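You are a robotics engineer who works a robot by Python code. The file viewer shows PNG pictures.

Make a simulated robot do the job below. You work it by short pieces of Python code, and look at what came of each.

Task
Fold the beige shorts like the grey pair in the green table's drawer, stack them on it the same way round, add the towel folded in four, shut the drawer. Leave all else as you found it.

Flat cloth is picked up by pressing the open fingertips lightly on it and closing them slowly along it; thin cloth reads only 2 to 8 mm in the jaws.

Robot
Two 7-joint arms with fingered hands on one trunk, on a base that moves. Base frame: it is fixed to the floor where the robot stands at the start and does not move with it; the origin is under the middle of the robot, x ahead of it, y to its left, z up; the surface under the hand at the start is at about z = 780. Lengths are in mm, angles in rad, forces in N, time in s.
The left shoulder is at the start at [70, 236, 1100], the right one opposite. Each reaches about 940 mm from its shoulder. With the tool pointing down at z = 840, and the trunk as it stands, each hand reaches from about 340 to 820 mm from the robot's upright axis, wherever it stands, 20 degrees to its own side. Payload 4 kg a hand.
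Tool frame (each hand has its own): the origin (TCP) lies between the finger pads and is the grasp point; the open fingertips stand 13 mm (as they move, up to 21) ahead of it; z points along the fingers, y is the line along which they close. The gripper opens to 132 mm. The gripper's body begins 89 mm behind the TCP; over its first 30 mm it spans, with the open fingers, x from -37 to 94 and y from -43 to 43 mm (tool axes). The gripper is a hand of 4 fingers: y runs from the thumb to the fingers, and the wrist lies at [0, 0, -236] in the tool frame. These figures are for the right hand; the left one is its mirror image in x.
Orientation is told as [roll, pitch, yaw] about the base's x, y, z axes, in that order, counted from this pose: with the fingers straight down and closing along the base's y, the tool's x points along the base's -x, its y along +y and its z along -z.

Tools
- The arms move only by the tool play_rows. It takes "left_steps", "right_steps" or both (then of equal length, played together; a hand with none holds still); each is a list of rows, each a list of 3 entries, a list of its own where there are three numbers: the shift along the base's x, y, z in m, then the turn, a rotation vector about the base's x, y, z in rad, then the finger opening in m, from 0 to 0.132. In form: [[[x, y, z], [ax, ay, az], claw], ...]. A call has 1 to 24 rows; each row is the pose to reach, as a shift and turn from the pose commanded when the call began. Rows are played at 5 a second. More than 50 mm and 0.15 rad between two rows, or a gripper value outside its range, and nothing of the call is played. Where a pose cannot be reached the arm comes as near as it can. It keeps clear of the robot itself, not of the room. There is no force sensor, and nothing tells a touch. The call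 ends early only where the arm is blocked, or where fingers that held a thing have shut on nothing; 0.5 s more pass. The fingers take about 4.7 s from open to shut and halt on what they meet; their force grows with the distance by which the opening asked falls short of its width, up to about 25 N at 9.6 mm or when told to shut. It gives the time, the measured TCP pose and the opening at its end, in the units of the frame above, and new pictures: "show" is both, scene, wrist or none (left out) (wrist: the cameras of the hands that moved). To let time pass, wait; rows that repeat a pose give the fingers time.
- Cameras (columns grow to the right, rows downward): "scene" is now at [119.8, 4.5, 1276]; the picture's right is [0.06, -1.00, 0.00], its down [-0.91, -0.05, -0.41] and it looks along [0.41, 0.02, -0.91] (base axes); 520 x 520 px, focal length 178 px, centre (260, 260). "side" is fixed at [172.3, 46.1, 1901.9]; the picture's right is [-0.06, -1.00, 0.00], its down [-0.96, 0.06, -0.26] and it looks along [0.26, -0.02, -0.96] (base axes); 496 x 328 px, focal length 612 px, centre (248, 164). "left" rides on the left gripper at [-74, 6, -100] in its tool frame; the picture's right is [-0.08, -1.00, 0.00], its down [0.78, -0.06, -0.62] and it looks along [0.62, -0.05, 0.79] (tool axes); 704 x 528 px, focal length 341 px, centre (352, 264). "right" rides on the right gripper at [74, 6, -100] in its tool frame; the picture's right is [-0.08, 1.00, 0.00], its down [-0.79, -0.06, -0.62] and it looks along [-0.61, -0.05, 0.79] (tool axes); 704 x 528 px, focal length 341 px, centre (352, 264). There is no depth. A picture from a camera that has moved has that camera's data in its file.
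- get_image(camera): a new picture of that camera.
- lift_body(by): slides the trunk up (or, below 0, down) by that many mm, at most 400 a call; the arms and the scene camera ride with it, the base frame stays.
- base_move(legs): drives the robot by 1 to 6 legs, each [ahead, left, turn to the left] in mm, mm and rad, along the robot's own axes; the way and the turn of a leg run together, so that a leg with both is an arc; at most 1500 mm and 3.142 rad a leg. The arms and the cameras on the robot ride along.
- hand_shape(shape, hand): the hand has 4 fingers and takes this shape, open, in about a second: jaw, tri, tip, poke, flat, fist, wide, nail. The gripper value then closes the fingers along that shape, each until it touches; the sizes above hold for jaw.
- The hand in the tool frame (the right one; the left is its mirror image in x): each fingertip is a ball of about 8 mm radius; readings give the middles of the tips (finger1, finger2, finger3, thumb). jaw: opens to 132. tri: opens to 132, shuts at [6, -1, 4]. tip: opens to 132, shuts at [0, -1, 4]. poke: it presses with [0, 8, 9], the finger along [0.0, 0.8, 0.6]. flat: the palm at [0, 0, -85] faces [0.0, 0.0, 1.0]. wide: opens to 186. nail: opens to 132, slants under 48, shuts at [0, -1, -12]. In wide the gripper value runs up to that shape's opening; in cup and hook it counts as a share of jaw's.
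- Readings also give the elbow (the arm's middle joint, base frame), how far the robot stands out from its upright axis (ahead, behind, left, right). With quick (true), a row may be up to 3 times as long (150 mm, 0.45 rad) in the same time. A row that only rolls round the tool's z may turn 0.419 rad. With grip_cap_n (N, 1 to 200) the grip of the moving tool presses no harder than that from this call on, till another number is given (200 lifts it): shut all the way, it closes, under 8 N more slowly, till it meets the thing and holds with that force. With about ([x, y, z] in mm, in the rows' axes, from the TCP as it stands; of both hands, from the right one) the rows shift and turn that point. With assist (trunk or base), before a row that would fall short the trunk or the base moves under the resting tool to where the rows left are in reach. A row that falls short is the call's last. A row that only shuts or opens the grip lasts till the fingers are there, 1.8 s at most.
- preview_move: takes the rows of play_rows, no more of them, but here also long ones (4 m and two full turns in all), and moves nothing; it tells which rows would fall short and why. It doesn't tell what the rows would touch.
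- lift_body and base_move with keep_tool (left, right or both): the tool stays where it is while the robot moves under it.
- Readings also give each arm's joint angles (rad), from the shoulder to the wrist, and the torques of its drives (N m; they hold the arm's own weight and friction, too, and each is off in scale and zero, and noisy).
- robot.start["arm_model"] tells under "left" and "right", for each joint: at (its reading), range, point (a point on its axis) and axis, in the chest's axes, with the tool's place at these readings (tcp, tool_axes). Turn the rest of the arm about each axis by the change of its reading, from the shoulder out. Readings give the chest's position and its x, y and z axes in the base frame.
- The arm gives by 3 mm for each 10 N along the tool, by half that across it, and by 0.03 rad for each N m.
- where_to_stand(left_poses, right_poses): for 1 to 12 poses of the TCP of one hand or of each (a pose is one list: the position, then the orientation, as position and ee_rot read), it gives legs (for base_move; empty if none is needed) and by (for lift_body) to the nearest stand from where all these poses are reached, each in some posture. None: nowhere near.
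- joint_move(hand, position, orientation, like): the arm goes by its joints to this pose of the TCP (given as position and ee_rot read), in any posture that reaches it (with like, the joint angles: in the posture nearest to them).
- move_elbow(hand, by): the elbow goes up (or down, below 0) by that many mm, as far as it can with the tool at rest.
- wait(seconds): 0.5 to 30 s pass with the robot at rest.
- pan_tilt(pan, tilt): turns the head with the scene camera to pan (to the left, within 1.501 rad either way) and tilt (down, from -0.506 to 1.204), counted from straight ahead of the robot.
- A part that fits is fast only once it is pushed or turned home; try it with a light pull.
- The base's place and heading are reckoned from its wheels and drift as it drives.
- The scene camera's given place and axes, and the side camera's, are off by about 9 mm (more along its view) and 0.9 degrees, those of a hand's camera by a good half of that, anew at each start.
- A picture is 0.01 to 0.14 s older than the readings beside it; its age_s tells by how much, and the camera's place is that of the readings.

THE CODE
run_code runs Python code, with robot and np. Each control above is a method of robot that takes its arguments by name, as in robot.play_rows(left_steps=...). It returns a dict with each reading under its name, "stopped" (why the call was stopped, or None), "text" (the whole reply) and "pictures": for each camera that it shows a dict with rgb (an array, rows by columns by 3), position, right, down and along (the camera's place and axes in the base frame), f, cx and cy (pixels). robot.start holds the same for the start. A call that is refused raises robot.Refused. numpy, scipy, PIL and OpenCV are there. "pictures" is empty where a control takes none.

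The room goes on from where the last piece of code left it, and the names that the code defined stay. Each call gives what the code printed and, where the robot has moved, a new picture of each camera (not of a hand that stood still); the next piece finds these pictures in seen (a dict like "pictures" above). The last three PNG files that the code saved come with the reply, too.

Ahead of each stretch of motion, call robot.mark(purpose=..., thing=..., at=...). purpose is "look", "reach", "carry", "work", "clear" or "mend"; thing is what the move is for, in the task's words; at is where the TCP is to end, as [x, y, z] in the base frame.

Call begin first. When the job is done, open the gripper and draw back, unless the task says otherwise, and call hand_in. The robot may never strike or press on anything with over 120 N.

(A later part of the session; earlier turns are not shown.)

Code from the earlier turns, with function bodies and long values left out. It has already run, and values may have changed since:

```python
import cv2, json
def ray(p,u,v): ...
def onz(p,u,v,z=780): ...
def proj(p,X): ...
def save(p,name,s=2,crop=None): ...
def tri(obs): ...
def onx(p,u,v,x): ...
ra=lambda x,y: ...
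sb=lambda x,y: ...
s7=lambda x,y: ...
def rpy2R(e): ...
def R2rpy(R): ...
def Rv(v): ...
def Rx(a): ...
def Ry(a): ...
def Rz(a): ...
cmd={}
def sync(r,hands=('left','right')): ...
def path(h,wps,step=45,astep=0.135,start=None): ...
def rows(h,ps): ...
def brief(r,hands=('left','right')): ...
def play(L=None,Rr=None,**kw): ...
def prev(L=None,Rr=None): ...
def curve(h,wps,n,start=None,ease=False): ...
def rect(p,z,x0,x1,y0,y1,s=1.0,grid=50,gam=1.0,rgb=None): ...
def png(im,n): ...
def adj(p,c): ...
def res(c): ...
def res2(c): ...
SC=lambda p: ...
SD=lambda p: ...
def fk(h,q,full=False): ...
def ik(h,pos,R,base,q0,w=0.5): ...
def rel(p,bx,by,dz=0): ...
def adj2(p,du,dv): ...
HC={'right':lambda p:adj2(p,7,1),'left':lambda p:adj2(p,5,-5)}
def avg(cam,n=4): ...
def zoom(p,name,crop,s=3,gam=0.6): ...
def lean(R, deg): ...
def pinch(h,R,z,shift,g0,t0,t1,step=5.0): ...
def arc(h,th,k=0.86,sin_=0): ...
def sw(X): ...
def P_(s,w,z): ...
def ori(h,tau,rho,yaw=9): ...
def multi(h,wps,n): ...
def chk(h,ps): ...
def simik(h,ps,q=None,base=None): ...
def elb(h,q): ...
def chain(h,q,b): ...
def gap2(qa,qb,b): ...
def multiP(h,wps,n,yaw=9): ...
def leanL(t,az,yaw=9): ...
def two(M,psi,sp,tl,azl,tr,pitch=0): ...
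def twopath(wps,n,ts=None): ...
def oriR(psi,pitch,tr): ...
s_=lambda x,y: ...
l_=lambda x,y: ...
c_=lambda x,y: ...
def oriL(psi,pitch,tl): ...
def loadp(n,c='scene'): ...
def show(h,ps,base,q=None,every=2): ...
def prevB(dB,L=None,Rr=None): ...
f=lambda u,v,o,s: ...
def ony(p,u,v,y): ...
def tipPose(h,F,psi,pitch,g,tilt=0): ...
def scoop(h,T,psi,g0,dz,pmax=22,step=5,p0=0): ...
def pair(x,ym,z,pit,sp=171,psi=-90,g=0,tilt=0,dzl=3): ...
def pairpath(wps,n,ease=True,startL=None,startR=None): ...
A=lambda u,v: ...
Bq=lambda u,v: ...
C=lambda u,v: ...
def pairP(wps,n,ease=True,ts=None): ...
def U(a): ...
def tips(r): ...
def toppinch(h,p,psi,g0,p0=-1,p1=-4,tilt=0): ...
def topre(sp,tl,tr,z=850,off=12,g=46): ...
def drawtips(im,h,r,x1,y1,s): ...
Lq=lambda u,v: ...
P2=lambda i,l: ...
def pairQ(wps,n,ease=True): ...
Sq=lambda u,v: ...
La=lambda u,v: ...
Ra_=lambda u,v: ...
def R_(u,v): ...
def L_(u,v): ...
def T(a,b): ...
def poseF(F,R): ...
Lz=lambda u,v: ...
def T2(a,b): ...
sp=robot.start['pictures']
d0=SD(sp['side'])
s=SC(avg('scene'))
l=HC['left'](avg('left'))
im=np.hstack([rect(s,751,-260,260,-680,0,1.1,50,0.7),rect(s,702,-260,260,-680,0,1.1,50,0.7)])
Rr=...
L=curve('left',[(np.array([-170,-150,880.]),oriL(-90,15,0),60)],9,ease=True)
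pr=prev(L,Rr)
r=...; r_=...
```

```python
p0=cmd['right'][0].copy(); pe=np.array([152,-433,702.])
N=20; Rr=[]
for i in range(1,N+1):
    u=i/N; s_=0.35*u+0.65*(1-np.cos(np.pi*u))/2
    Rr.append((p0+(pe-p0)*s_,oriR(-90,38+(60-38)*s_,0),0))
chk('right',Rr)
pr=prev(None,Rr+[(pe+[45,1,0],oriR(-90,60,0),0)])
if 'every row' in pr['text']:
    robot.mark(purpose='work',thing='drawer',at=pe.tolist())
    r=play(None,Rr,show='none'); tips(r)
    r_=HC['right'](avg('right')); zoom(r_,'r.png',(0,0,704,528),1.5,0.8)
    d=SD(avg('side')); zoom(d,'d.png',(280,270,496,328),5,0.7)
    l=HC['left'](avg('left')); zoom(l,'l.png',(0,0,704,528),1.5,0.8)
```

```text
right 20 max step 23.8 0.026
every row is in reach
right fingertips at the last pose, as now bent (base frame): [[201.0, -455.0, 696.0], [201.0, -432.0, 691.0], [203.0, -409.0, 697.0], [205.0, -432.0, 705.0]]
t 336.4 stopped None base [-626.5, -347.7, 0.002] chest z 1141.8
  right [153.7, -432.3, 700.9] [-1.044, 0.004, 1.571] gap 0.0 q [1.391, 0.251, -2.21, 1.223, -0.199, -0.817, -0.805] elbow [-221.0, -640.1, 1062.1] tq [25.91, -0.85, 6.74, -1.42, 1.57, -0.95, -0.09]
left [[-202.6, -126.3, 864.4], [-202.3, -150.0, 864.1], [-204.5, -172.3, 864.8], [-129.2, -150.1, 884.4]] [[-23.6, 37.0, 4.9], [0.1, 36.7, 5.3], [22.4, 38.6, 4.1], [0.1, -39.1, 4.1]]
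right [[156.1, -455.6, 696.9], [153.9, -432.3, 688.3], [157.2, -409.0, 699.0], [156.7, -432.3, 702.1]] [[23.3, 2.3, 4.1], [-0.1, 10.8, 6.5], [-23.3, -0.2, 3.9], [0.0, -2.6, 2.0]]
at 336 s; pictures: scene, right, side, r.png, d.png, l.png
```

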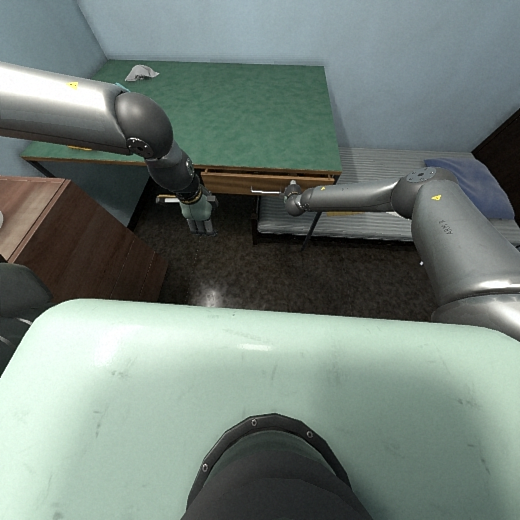

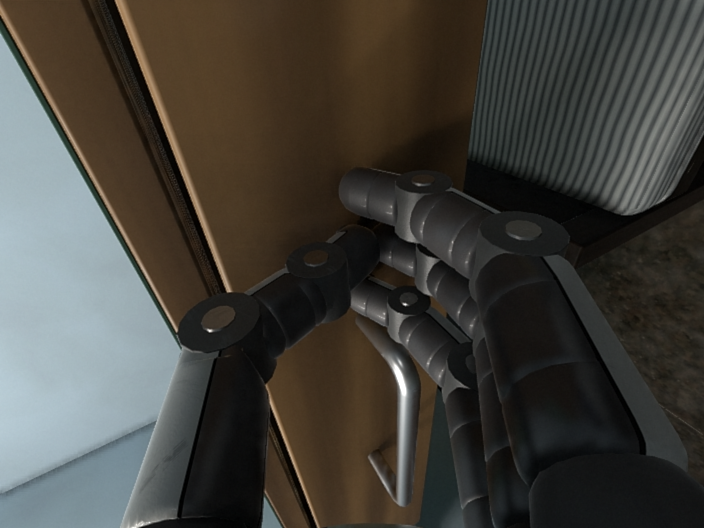

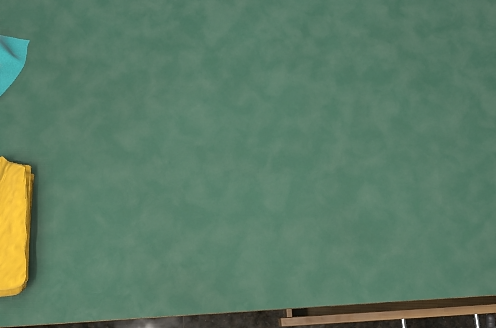

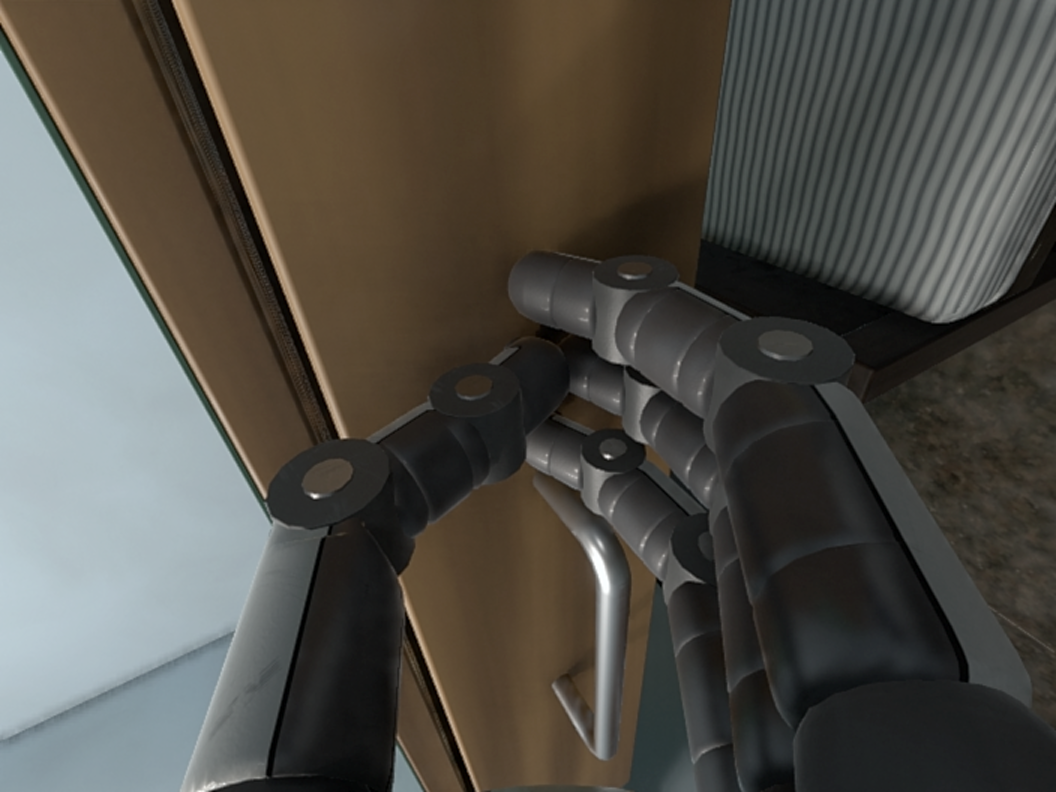

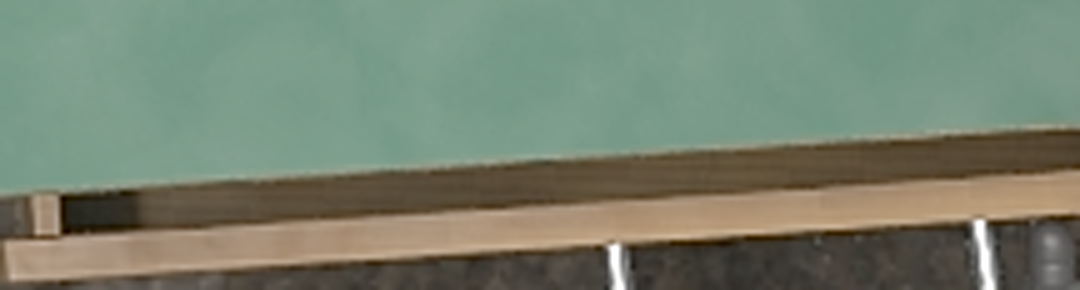

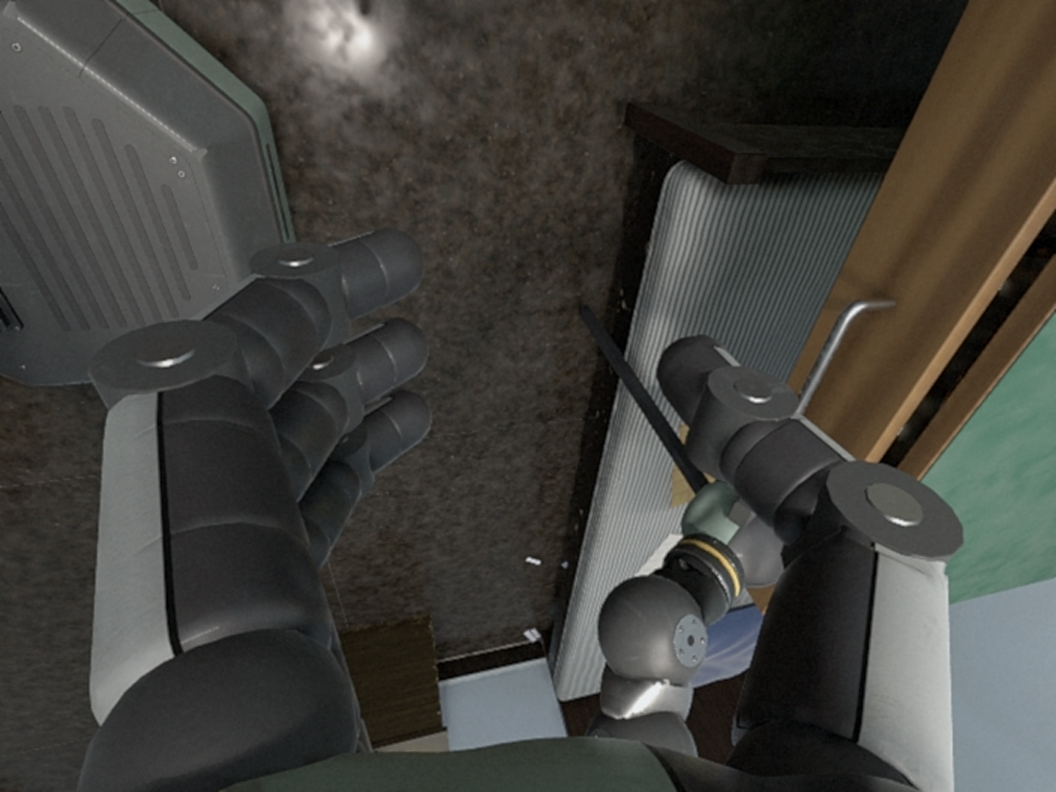

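```python
def edge(img,u0,u1,v0,v1,sign):
    g=img[v0:v1,u0:u1].astype(float).mean((1,2)); dg=np.diff(g)*sign; k=dg.argmax(); a=max(k-1,0); w=np.clip(dg[a:k+2],0,None)
    return v0+0.5+(np.arange(a,a+len(w))*w).sum()/w.sum()
ve=edge(d['rgb'],436,444,312,322,-1); print('face top edge v',ve,onz(d,439.5,ve,751))
g=sp['side']['rgb'][312:324,436:444].astype(float).mean((1,2)); print(g.round(0)); w=np.clip(g-45,0,None); vb=312+(np.arange(12)*w).sum()/w.sum()
print('bar at start',vb,onz(d0,439.5,vb,702))
vt=edge(sp['side']['rgb'],436,444,295,305,-1); print('table edge',vt,onz(d0,439.5,vt,780),onz(d0,439.5,vt,757))
# bar-to-face distance from the right hand camera
Z=lambda u,v:(u/1.5,v/1.5)
for nm,px in (('post root far',(558,684)),('post root near',(538,480)),('bar far',(604,750)),('bar near',(612,575))): print(nm,onz(r_,*Z(*px),702))
```

```text
face top edge v 315.87455954897814 [ 171.7 -303.7  751. ]
[ 23.  24.  31.  38.  63. 222. 114.  72.  30.  29.  33.  33.]
bar at start 317.3637406769937 [ 169.2 -318.3  702. ]
table edge 298.68967052537846 [ 201.1 -298.9  780. ] [ 201.7 -306.   757. ]
post root far [ 164.  -247.6  702. ]
post root near [ 161.6 -391.2  702. ]
bar far [ 127.  -261.5  702. ]
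bar near [ 124.5 -389.5  702. ]
at 336 s; pictures: none, as the robot has not moved
```

```python
def ony(p,u,v,y):
    o,dd=ray(p,u,v); return o+dd*(y-o[1])/dd[1]
for nm,px in (('knuckle centre',(327,478)),('knuckle rim a',(272,490)),('knuckle rim b',(300,447)),('knuckle rim c',(350,440)),('mid joint',(473,386)),('mid rim',(440,378)),('prox link',(190,780)),('prox link2',(235,620))): print(nm,ony(r_,*Z(*px),-442.5))
# table lower edge and panel top in the right camera
for x,z in ((164,751),(194,757),(194,780)):
    print(x,z,[np.round(proj(r_,np.array([x-0.02*(y+432),y,z]))*1.5) for y in (-490,-432,-300)])
```

```text
knuckle centre [ 139.4 -442.5  753.1]
knuckle rim a [ 142.  -442.5  761.9]
knuckle rim b [ 150.7 -442.5  755.7]
knuckle rim c [ 147.1 -442.5  747.2]
mid joint [ 149.  -442.5  720.7]
mid rim [ 156.  -442.5  725.4]
prox link [ 101.9 -442.5  775.4]
prox link2 [ 119.3 -442.5  769.6]
164 751 [array([205., 158.]), array([329., 439.]), array([444., 701.])]
194 757 [array([164., 137.]), array([281., 383.]), array([404., 643.])]
194 780 [array([ 16., 160.]), array([182., 416.]), array([348., 674.])]
at 336 s; pictures: none, as the robot has not moved
```

```python
p0=cmd['right'][0].copy(); R_p=cmd['right'][1]
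Rr=[(p0+[dx,0.02*dx,0],R_p,0) for dx in (6,15,24,30,34.5,37.5)]
robot.mark(purpose='work',thing='drawer',at=Rr[-1][0].tolist())
r=play(None,Rr,show='none'); tips(r)
r_=HC['right'](avg('right')); zoom(r_,'r.png',(0,0,704,528),1.5,0.8)
d=SD(avg('side')); zoom(d,'d.png',(280,270,496,328),5,0.7)
def barv(img,u0=425,u1=455):
    out=[]
    for u in range(u0,u1,6):
        g=img[311:326,u:u+6].astype(float).mean((1,2)); w=np.clip(g-0.35*g.max(),0,None); out.append(311+(np.arange(15)*w).sum()/w.sum())
    return np.round(out,2)
print('start',barv(sp['side']['rgb'])); print('now  ',barv(d['rgb']))
```

```text
t 338.0 stopped None base [-626.6, -347.7, 0.002] chest z 1141.8
  right [188.9, -431.5, 699.5] [-1.042, 0.005, 1.573] gap 0.0 q [1.358, 0.188, -2.194, 1.037, -0.197, -0.696, -0.829] elbow [-221.0, -618.1, 1050.9] tq [28.83, -0.97, 7.15, -3.19, 2.13, -1.08, -0.04]
left [[-203.1, -126.3, 864.6], [-202.7, -150.0, 864.3], [-204.9, -172.3, 865.1], [-129.7, -150.1, 884.8]] [[-23.6, 37.0, 4.9], [0.1, 36.7, 5.3], [22.4, 38.6, 4.1], [0.1, -39.1, 4.1]]
right [[192.0, -455.0, 698.7], [189.1, -431.5, 686.9], [191.0, -408.3, 697.7], [190.6, -431.7, 698.2]] [[23.5, -0.8, 3.1], [-0.1, 10.8, 6.5], [-23.2, 0.4, 2.7], [0.2, 0.3, 2.1]]
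start [318.2 317.9 317.2 317.  316.4]
now   [318.  317.7 317.1 316.8 316.3]
at 338 s; pictures: scene, right, side, r.png, d.png
```

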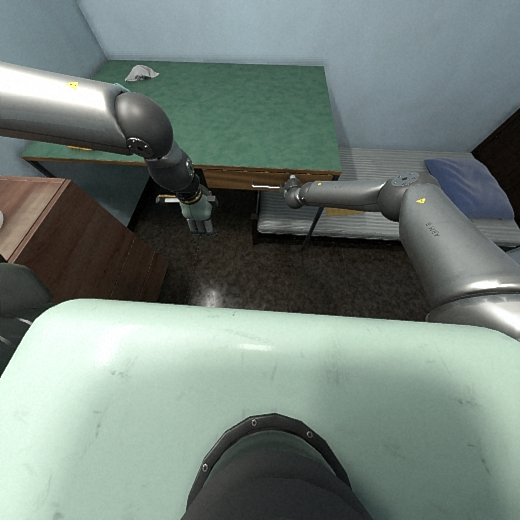

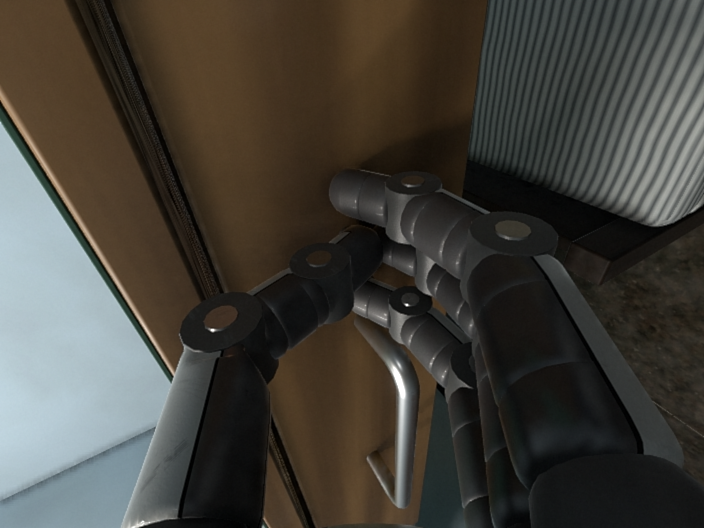

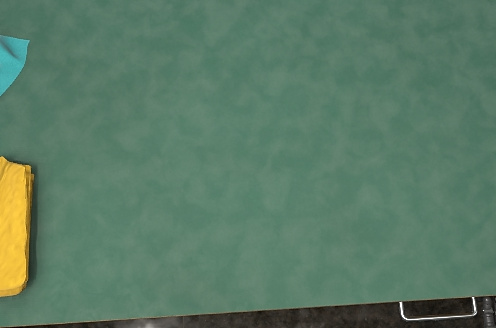

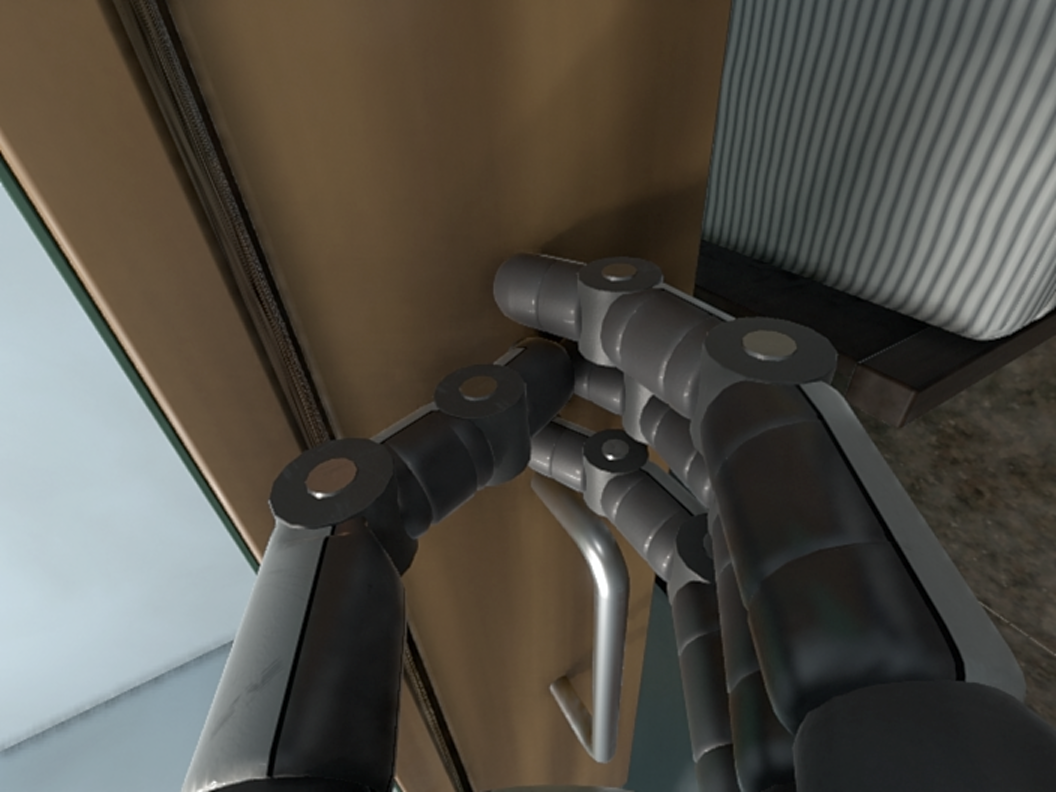

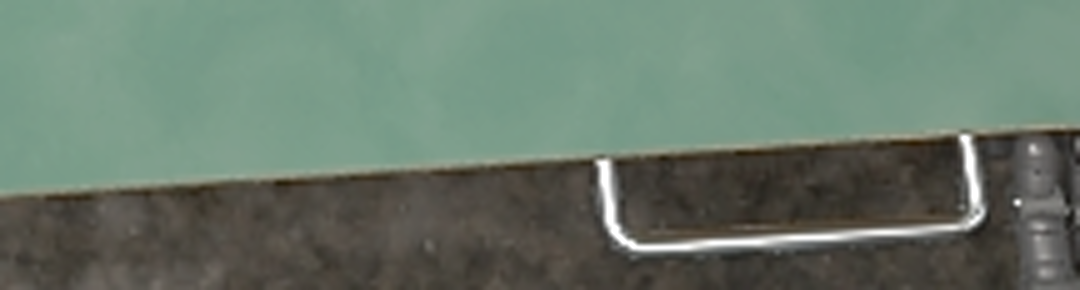

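```python
p0=cmd['right'][0].copy()
Rr=curve('right',[(p0+[-55,-4,6],R_p,12),(np.array([-70,-490,820.]),oriR(-90,35,0),60)],9,ease=True)
pr=prev(None,Rr)
if 'every row' in pr['text']:
    robot.mark(purpose='clear',thing='drawer',at=[-70,-490,820])
    r=play(None,Rr,show='none')
d=SD(avg('side')); print('start',barv(sp['side']['rgb'])); print('now  ',barv(d['rgb']))
s=SC(avg('scene')); zoom(s,'s.png',(10,40,400,270),2.7,0.7)
png(np.vstack([cv2.resize(sp['side']['rgb'],None,fx=1.6,fy=1.6),cv2.resize(d['rgb'],None,fx=1.6,fy=1.6)]),'cmp.png')
r_=HC['right'](avg('right')); zoom(r_,'r.png',(0,0,704,528),1.3,0.7)
```

```text
every row is in reach
right fingertips at the last pose, as now bent (base frame): [[-65.0, -513.0, 817.0], [-73.0, -490.0, 807.0], [-66.0, -467.0, 817.0], [-67.0, -490.0, 817.0]]
t 340.2 stopped None base [-626.5, -347.7, 0.002] chest z 1143.0
  right [-67.7, -489.5, 818.9] [-0.609, 0.0, 1.567] gap 39.0 q [1.616, 0.66, -1.806, 2.117, -1.288, -0.684, -0.148] elbow [-261.0, -766.9, 1148.9] tq [19.07, -0.46, 7.43, 1.22, 0.02, -0.73, -0.11]
start [318.2 317.9 317.2 317.  316.4]
now   [318.  317.7 317.1 316.8 316.3]
at 340 s; pictures: scene, right, side, s.png, cmp.png, r.png
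```

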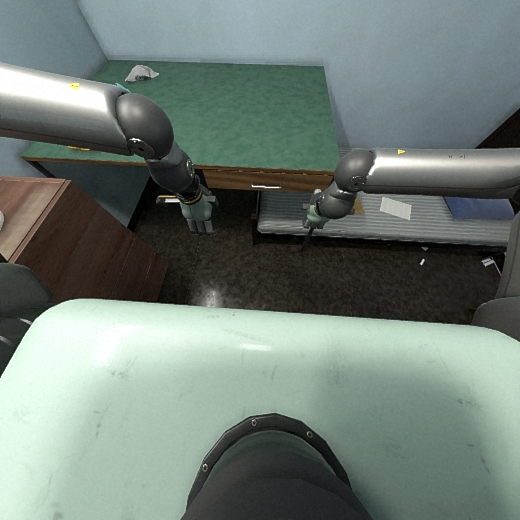

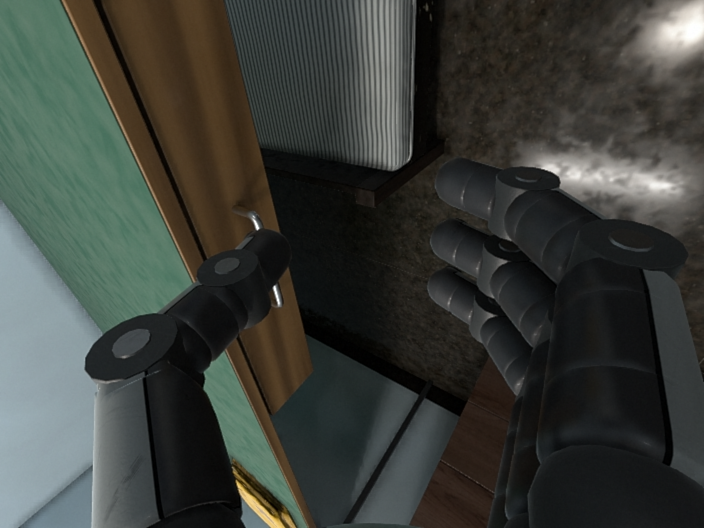

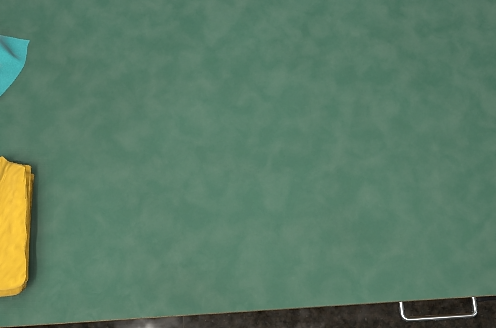

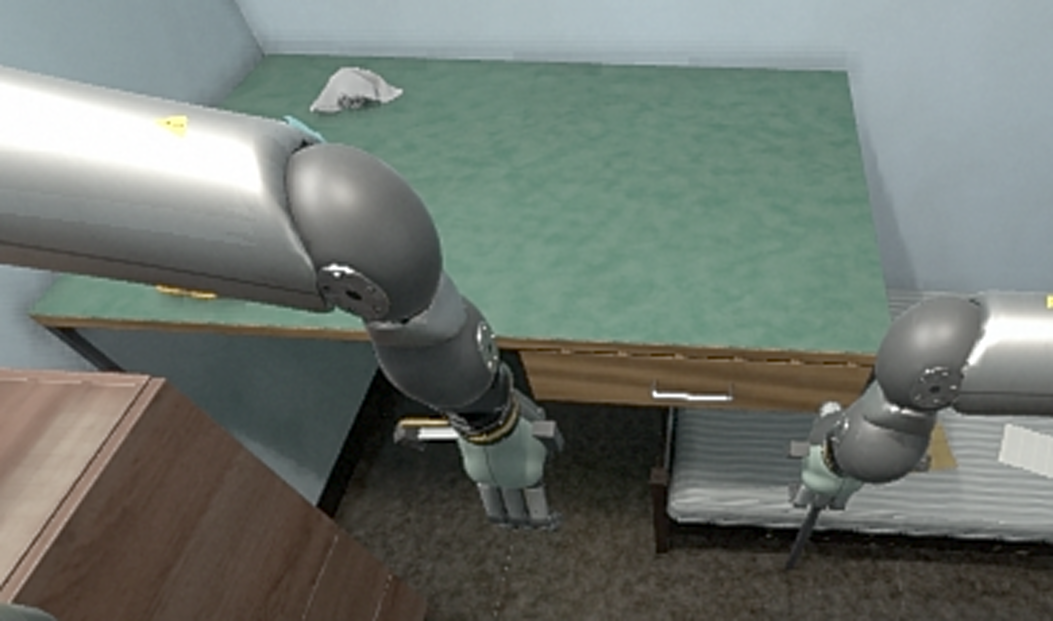

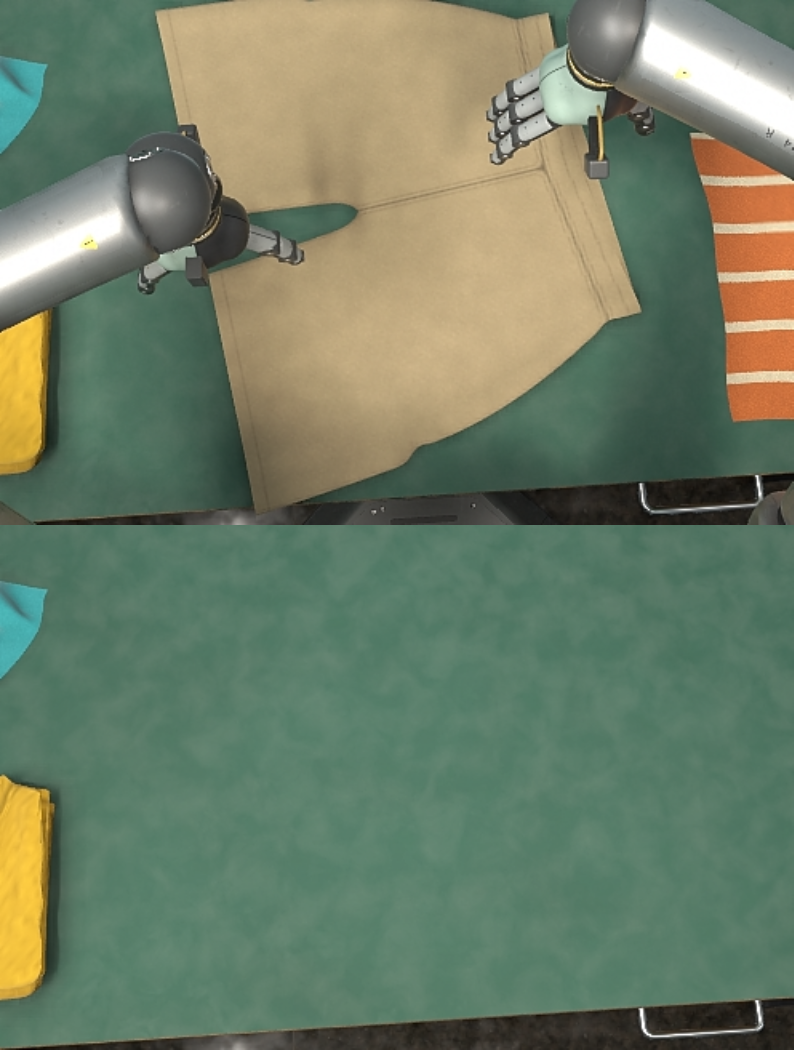

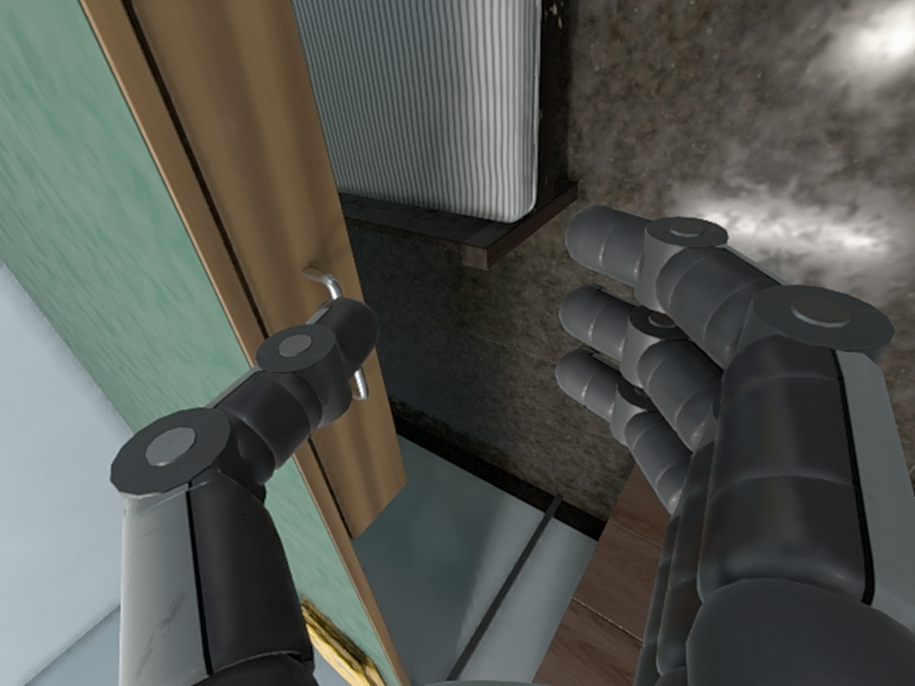

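Request:
hand_in()

```text
Handed in.
```

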